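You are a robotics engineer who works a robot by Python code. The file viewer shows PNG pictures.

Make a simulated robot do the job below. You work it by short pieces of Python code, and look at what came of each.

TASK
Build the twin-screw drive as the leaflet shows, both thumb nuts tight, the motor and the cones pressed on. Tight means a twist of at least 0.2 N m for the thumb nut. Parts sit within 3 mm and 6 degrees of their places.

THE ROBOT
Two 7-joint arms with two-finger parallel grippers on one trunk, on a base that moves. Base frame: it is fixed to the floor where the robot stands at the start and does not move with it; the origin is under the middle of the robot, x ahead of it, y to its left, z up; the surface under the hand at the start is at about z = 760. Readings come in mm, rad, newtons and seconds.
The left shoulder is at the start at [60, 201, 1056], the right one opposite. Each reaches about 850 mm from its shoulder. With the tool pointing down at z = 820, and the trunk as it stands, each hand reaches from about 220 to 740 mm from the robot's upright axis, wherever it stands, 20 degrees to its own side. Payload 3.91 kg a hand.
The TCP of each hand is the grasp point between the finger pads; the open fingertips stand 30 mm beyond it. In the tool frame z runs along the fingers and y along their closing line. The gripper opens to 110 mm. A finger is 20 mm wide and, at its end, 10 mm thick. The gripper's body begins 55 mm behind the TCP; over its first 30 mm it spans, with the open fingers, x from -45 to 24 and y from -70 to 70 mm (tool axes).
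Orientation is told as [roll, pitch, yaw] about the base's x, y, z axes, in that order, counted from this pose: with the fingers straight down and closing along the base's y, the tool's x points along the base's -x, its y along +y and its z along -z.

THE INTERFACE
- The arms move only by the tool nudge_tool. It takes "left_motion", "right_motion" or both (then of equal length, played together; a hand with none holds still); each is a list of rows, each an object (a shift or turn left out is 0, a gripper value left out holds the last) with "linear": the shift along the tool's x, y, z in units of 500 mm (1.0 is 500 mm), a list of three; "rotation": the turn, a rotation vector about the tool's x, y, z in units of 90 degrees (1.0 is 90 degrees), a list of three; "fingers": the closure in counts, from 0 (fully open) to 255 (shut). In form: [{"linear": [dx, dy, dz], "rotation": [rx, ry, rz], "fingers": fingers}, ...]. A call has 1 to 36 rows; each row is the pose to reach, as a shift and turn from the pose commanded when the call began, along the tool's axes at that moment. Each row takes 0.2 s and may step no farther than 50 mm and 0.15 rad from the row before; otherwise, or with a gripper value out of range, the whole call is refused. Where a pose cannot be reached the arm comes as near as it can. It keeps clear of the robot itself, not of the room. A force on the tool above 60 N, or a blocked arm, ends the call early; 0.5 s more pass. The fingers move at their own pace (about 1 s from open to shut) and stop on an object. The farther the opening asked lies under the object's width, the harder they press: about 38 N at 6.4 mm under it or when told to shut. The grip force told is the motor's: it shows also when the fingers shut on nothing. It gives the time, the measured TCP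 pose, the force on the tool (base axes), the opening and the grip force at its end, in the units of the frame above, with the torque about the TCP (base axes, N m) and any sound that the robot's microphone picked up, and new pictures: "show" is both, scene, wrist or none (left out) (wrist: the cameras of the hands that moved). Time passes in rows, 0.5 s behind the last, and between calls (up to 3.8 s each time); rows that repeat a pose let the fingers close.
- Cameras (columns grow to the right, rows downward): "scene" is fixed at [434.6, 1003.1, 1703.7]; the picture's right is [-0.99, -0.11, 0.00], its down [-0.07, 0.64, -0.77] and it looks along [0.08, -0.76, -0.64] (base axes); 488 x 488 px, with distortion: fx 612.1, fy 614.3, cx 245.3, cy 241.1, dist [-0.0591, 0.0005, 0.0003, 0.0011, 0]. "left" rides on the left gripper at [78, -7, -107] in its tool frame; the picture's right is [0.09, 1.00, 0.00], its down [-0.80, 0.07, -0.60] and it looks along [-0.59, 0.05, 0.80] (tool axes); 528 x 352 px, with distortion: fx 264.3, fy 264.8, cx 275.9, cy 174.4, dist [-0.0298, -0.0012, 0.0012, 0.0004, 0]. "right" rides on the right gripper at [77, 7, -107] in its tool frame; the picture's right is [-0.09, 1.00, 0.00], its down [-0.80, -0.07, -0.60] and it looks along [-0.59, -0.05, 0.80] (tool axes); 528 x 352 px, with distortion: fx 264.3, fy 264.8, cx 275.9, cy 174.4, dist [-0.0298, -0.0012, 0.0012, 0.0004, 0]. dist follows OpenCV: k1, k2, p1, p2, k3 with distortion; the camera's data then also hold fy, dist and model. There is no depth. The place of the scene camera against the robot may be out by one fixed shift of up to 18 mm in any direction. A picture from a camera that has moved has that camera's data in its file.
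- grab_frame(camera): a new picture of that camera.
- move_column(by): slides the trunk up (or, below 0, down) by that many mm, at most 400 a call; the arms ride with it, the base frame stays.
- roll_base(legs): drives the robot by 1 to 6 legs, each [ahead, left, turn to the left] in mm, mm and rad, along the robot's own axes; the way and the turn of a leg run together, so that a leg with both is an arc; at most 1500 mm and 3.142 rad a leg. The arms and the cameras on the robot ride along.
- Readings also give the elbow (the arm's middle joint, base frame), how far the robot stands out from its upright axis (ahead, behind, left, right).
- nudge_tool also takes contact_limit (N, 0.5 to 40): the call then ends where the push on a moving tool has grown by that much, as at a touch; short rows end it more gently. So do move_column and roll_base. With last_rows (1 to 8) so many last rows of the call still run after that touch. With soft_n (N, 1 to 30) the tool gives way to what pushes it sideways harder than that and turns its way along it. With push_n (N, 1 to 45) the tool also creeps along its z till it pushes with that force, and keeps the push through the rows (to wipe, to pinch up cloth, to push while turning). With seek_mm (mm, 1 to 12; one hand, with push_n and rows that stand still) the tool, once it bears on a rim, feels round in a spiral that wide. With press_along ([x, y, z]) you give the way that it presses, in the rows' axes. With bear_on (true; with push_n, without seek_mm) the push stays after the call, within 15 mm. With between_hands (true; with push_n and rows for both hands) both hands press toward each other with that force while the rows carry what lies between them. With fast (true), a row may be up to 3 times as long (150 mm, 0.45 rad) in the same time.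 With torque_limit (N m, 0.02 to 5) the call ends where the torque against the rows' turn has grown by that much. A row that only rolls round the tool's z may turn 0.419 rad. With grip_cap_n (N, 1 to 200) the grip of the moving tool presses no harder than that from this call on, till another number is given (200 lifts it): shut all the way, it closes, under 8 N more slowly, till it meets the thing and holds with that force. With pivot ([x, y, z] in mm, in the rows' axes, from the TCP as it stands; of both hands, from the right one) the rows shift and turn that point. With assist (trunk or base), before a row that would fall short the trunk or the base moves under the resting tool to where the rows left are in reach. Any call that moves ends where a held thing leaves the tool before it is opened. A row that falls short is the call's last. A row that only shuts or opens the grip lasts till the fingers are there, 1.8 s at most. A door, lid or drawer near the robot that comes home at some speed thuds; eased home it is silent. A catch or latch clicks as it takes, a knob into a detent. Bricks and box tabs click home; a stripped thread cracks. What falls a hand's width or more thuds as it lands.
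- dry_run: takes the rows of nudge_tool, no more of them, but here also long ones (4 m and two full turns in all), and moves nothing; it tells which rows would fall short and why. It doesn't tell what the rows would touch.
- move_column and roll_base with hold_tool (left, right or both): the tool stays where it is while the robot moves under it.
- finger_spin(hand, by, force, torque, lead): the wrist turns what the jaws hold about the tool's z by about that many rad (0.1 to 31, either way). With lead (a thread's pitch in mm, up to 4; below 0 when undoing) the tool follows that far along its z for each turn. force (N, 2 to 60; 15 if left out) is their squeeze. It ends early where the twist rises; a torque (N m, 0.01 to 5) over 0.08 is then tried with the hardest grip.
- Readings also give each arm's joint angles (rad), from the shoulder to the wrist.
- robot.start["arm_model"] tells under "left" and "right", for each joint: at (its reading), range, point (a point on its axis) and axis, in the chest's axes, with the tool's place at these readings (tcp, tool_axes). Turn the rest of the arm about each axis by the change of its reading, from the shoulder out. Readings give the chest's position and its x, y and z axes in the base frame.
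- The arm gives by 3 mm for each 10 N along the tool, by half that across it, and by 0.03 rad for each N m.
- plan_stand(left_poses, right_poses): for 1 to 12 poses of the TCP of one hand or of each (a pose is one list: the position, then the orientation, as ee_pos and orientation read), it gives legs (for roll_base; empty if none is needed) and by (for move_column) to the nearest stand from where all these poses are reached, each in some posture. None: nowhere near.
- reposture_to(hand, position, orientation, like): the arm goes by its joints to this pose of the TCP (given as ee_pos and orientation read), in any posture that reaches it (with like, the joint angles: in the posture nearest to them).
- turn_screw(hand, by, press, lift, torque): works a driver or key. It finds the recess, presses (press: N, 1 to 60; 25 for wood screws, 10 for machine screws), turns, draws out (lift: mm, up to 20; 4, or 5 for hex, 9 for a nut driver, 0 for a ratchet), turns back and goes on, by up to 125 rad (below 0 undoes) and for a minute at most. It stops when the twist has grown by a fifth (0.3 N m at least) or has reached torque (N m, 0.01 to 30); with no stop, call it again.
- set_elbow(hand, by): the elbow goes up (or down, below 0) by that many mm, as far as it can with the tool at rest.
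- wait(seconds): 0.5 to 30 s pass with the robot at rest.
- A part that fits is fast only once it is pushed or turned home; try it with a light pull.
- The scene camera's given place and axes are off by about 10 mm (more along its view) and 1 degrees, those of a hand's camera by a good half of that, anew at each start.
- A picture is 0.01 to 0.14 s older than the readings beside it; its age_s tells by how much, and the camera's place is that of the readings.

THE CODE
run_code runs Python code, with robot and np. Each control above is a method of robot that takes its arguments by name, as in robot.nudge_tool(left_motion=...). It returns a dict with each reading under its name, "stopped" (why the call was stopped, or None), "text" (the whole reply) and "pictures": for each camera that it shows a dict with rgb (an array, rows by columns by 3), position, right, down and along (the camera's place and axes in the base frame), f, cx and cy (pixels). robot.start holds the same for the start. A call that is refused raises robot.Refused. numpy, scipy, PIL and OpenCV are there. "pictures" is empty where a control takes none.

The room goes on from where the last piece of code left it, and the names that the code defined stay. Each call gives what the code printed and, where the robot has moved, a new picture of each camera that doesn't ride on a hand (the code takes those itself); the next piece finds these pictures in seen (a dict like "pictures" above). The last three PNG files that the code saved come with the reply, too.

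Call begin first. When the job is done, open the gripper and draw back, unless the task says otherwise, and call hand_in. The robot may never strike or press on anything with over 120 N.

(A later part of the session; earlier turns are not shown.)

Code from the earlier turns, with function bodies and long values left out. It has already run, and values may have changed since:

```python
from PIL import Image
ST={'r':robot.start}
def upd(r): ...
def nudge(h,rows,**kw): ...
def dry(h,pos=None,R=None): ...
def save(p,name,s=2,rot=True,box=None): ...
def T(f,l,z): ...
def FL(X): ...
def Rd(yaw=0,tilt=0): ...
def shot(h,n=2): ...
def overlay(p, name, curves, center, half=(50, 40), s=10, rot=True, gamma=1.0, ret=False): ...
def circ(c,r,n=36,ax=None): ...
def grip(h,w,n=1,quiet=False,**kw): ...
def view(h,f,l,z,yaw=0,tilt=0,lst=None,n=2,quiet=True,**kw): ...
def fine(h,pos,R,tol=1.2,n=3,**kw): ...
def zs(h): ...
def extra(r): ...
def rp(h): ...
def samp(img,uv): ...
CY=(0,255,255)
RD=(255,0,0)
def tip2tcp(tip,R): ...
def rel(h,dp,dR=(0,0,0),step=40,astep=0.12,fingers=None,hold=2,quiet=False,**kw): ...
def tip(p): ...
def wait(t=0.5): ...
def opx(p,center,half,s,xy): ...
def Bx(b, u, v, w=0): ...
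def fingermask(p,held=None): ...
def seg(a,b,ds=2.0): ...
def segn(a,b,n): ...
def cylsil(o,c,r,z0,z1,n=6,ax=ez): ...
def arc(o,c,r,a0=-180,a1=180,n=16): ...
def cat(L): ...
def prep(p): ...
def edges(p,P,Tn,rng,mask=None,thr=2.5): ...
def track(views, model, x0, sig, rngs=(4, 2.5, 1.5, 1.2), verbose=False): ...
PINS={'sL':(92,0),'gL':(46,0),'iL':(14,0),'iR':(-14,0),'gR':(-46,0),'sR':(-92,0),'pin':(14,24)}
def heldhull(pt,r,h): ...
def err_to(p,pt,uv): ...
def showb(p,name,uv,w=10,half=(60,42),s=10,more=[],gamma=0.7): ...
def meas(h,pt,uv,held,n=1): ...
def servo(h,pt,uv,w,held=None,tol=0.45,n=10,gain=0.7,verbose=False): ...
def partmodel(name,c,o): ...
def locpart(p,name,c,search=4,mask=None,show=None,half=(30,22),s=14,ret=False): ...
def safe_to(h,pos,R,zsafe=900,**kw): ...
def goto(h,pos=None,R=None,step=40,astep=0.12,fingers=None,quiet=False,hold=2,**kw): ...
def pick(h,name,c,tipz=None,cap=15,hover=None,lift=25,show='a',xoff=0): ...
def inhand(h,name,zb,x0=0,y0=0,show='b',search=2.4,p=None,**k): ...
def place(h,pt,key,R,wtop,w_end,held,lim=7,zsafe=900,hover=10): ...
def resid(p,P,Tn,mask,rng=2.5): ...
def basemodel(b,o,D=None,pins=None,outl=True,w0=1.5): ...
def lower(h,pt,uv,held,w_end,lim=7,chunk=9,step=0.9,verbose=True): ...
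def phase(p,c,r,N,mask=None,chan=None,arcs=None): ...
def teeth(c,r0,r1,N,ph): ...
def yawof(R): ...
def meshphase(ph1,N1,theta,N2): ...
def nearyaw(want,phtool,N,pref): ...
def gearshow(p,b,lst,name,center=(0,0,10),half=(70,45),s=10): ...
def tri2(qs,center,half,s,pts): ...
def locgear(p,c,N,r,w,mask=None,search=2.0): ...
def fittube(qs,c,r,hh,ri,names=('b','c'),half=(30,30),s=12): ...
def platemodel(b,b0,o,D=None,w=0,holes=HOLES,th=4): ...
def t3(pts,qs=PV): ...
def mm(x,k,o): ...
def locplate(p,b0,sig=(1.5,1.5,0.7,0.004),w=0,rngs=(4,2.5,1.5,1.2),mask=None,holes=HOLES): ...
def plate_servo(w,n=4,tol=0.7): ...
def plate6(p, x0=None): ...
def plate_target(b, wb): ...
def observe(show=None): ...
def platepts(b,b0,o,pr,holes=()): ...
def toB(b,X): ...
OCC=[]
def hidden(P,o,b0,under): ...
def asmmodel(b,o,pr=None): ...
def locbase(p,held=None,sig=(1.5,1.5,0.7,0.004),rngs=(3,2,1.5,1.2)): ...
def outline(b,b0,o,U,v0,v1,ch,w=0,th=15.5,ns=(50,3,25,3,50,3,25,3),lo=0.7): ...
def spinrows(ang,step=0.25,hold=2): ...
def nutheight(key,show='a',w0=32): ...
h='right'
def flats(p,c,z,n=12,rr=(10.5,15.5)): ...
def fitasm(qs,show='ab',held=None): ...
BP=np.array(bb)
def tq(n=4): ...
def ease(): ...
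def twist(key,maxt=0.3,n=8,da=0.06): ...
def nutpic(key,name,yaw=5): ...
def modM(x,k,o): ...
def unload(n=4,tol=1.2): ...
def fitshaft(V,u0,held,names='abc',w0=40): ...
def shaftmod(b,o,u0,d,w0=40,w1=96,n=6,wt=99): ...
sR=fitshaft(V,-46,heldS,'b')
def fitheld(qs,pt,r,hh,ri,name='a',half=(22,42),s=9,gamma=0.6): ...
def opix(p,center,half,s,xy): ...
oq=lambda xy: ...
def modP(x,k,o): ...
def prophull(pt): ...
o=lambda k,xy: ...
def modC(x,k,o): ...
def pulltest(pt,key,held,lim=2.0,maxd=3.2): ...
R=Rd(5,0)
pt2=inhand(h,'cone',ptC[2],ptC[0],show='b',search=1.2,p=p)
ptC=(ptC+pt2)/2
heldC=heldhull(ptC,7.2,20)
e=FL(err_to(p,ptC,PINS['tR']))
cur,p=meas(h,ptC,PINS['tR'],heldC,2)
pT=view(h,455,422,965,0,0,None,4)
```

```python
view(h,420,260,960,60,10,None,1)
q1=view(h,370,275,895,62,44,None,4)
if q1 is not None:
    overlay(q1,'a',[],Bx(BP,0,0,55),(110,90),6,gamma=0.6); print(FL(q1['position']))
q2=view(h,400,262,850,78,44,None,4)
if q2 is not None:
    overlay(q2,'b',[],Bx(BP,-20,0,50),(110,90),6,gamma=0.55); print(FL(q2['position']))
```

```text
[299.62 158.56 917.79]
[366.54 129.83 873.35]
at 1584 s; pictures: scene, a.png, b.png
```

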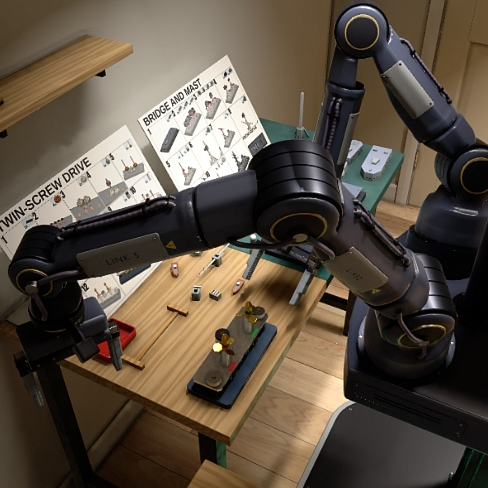

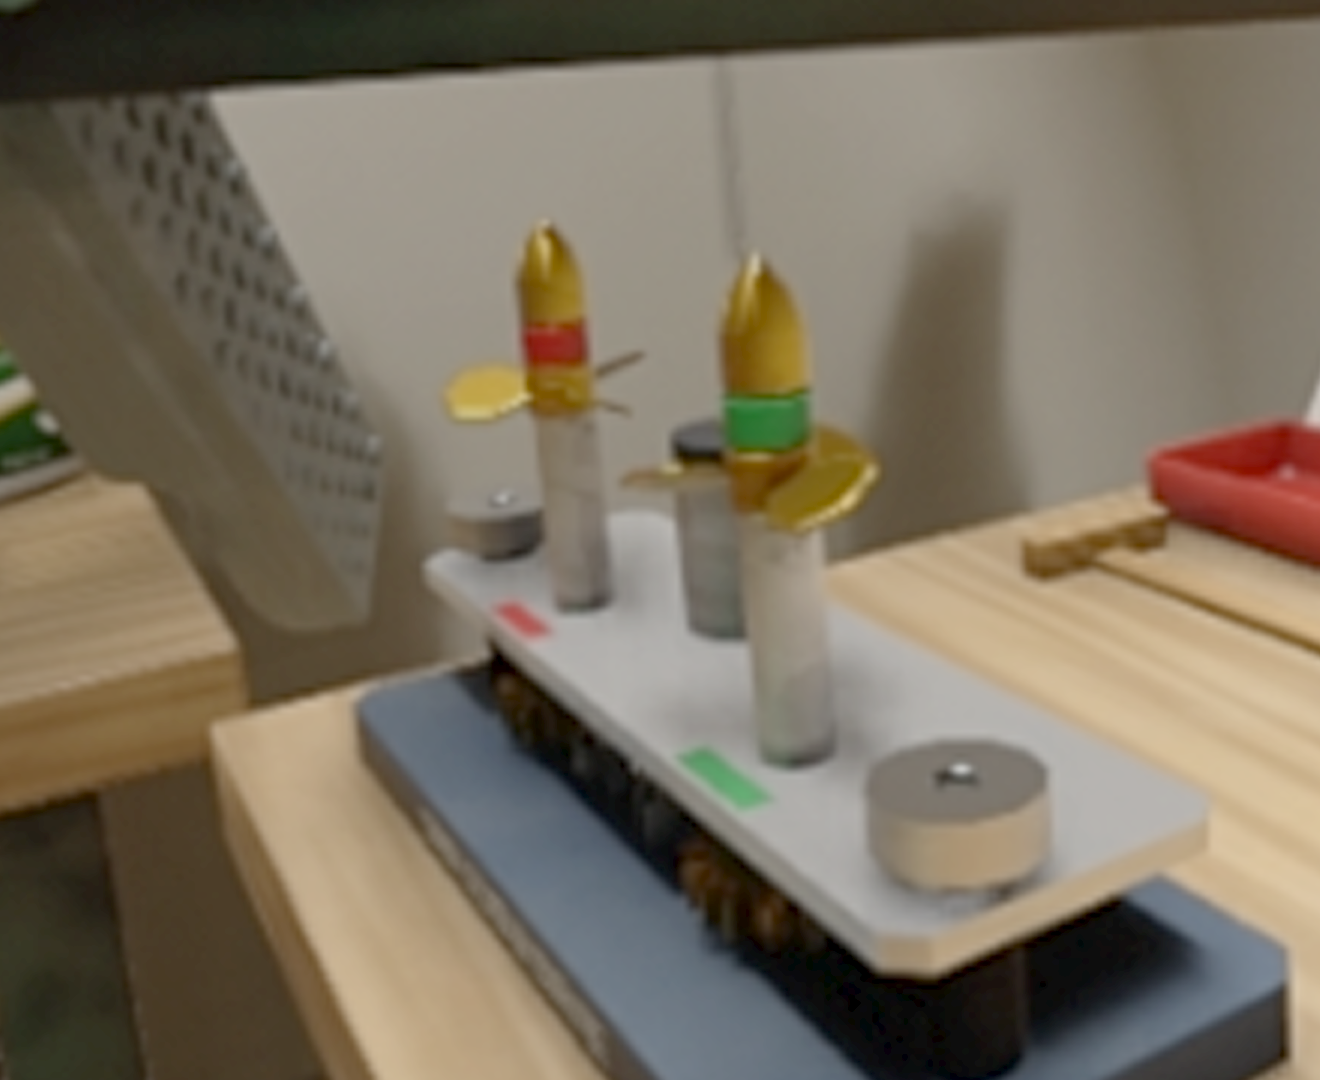

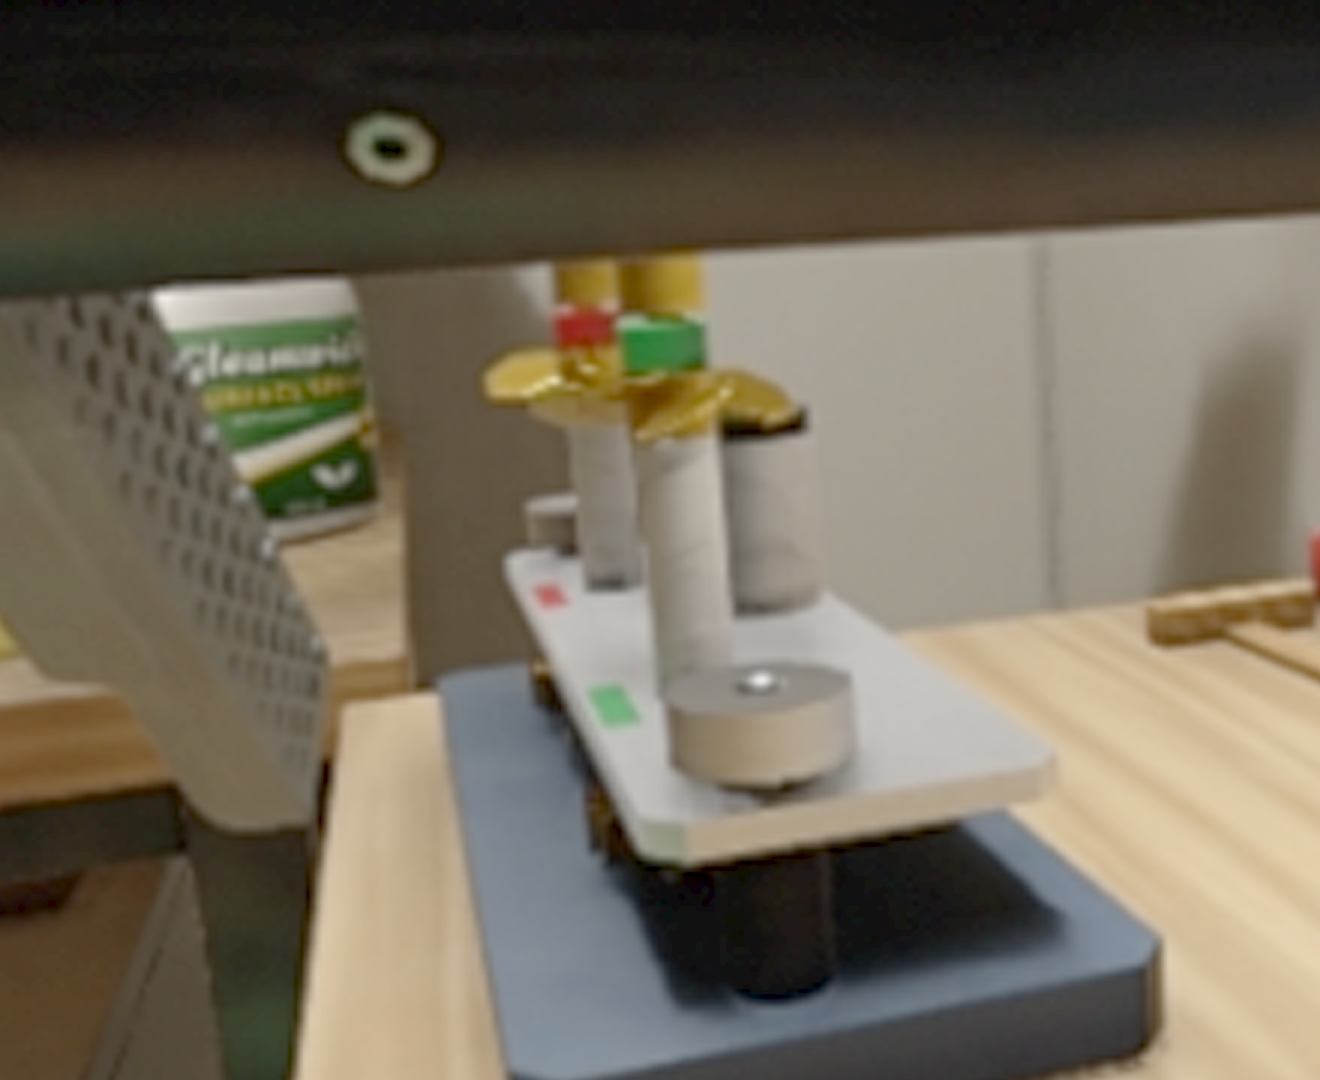

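```python
for q,n in ((q1,'a'),(q2,'b')):
    b=locbase(q,None,rngs=(4,3,2,1.5,1.2)); print(b,q['info']['inl'],q['info']['n'])
    o=q['position']
    cv=[(q['mod'],RD),(circ(Bx(b,-92,0,42),13.2,40),CY),(arc(o,Bx(b,-92,0,32),13.2,90,270,24)[0],CY),(arc(o,Bx(b,-92,0,29.9),7,90,270,22)[0],(255,255,0))]
    overlay(q,n,cv,Bx(b,-92,0,32),(36,26),17,gamma=0.6)
```

```text
[405.01 421.67 775.28   0.03] 220 285
[404.   422.16 774.4    0.02] 216 253
at 1584 s; pictures: a.png, b.png
```

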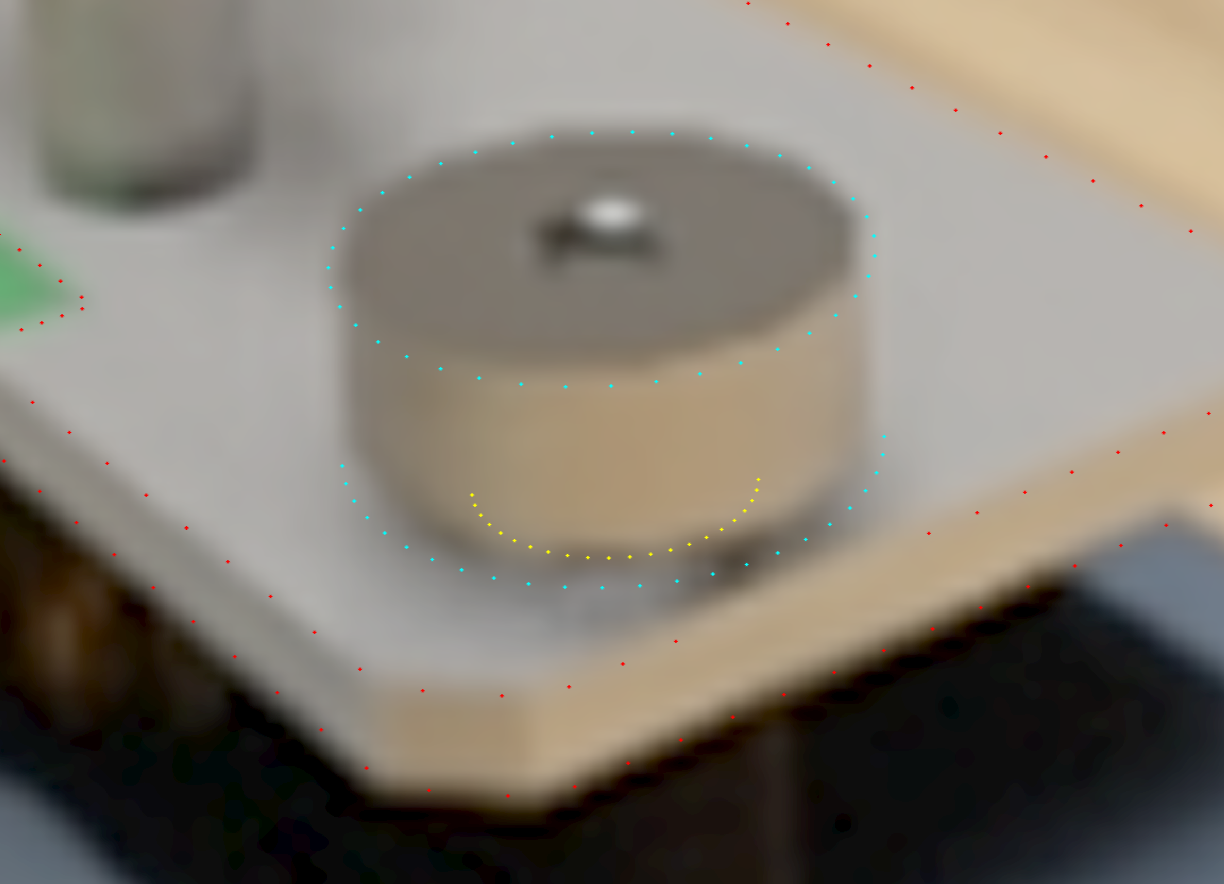

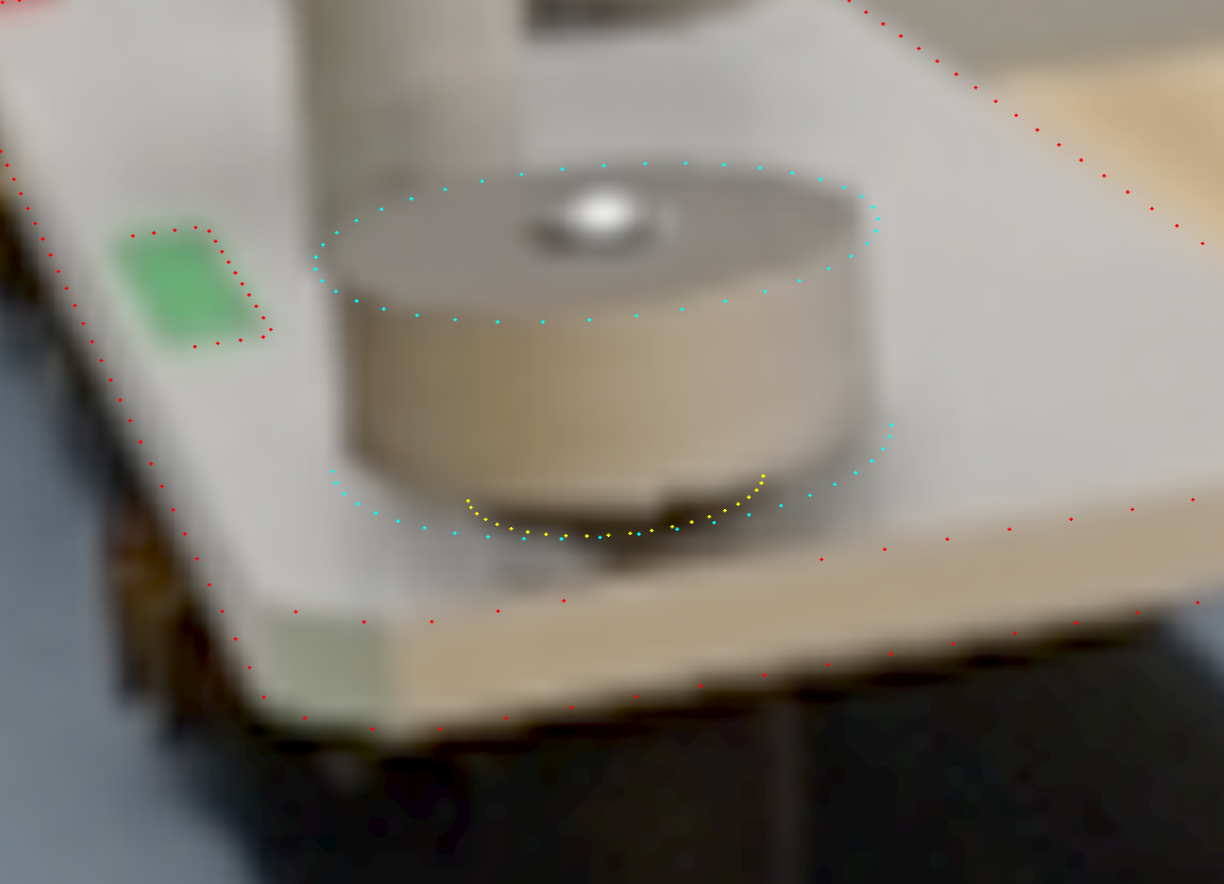

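```python
goto(h,T(420,240,930),Rd(70,25),step=20,quiet=True)
p1=view(h,500,300,1020,0,5,None,3)
save(p1,'a',2)
p2=view(h,520,-80,1020,0,5,None,3)
save(p2,'b',2)
r=upd(robot.wait(seconds=3)); rp('right'); rp('left')
a=robot.start['pictures']['scene']['rgb']; Image.fromarray(a).resize((732,732)).save('c.png')
```

```text
right t 1594.3 fl [ 521.27  -81.59 1023.5 ] rpy [-0.23 -4.98  0.2 ] Fm [-0.08 -0.1  -0.18] T [0.03 0.01 0.01] w 110.1 gf 0.0 
left t 1594.3 fl [ 500.01  722.16 1010.1 ] rpy [ -0.29  -0.23 -30.23] Fm [ 0.07  0.03 -0.02] T [-0.    0.01  0.01] w 109.3 gf 0.0
at 1594 s; pictures: scene, a.png, b.png, c.png
```

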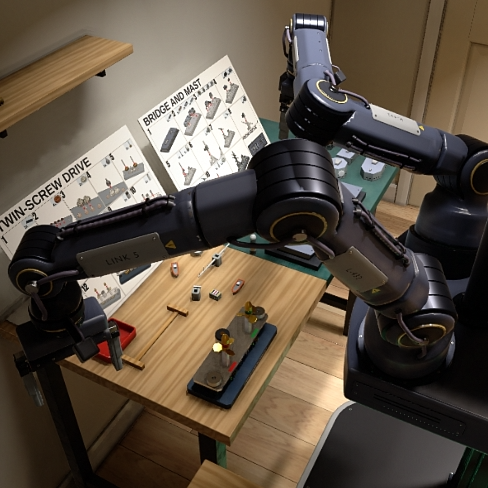

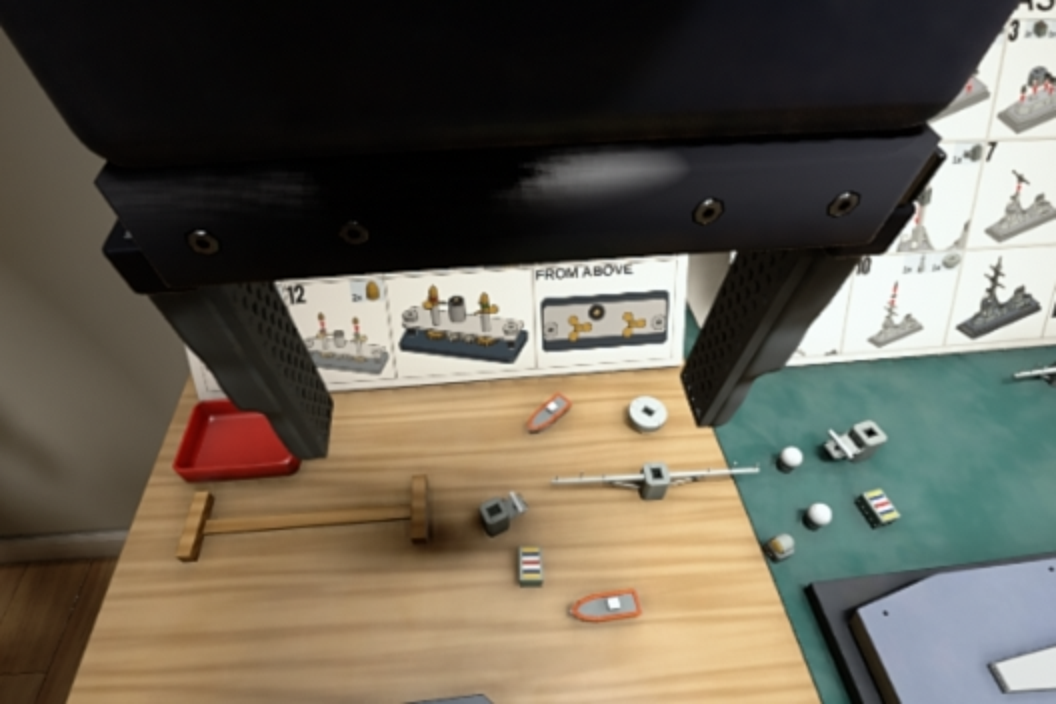

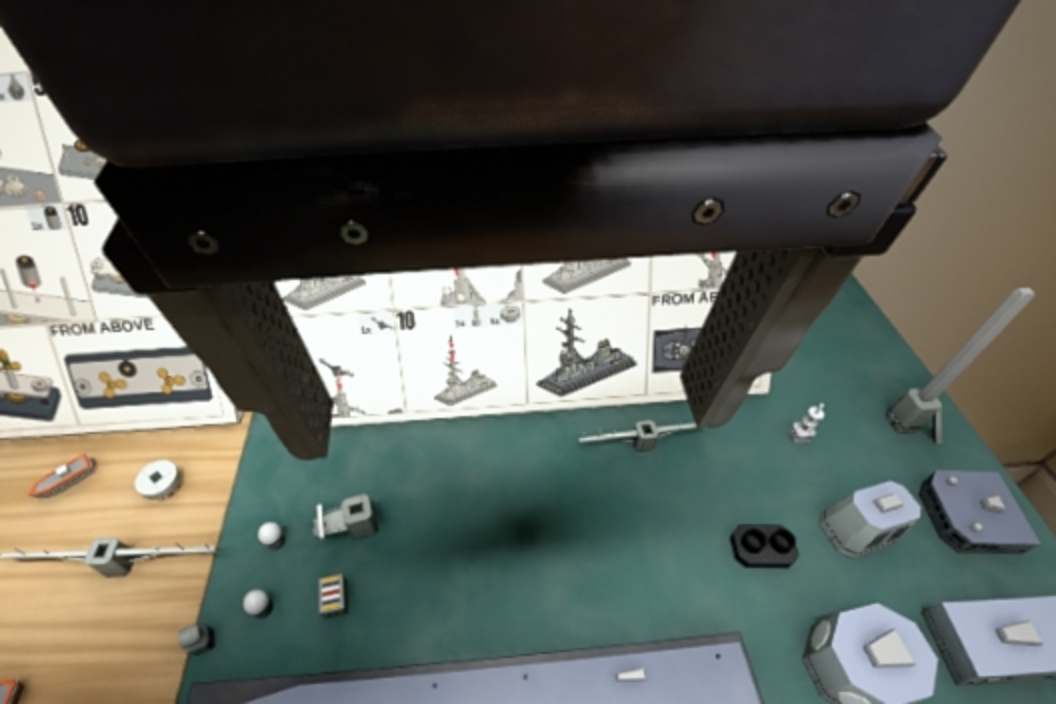

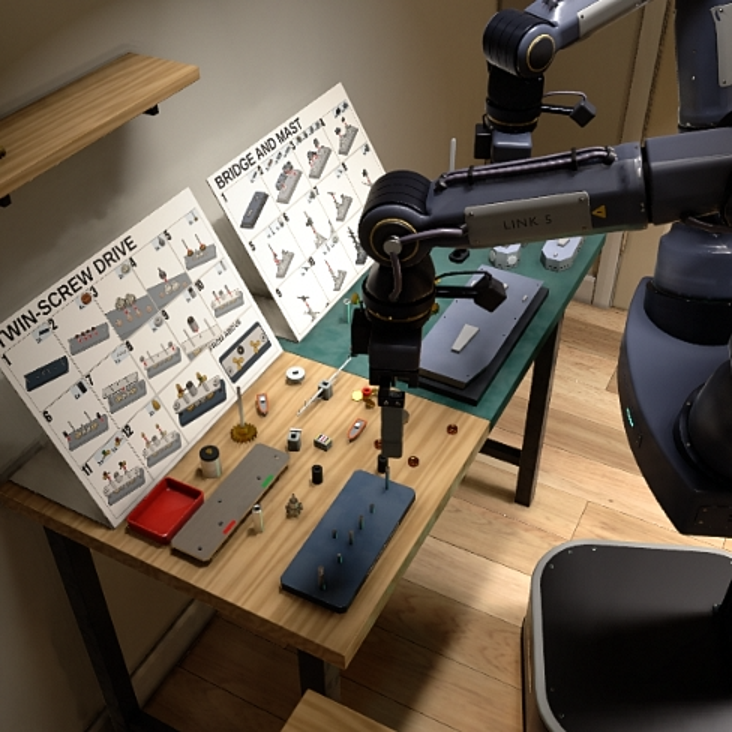

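Request:
hand_in()

```text
Handed in.
```

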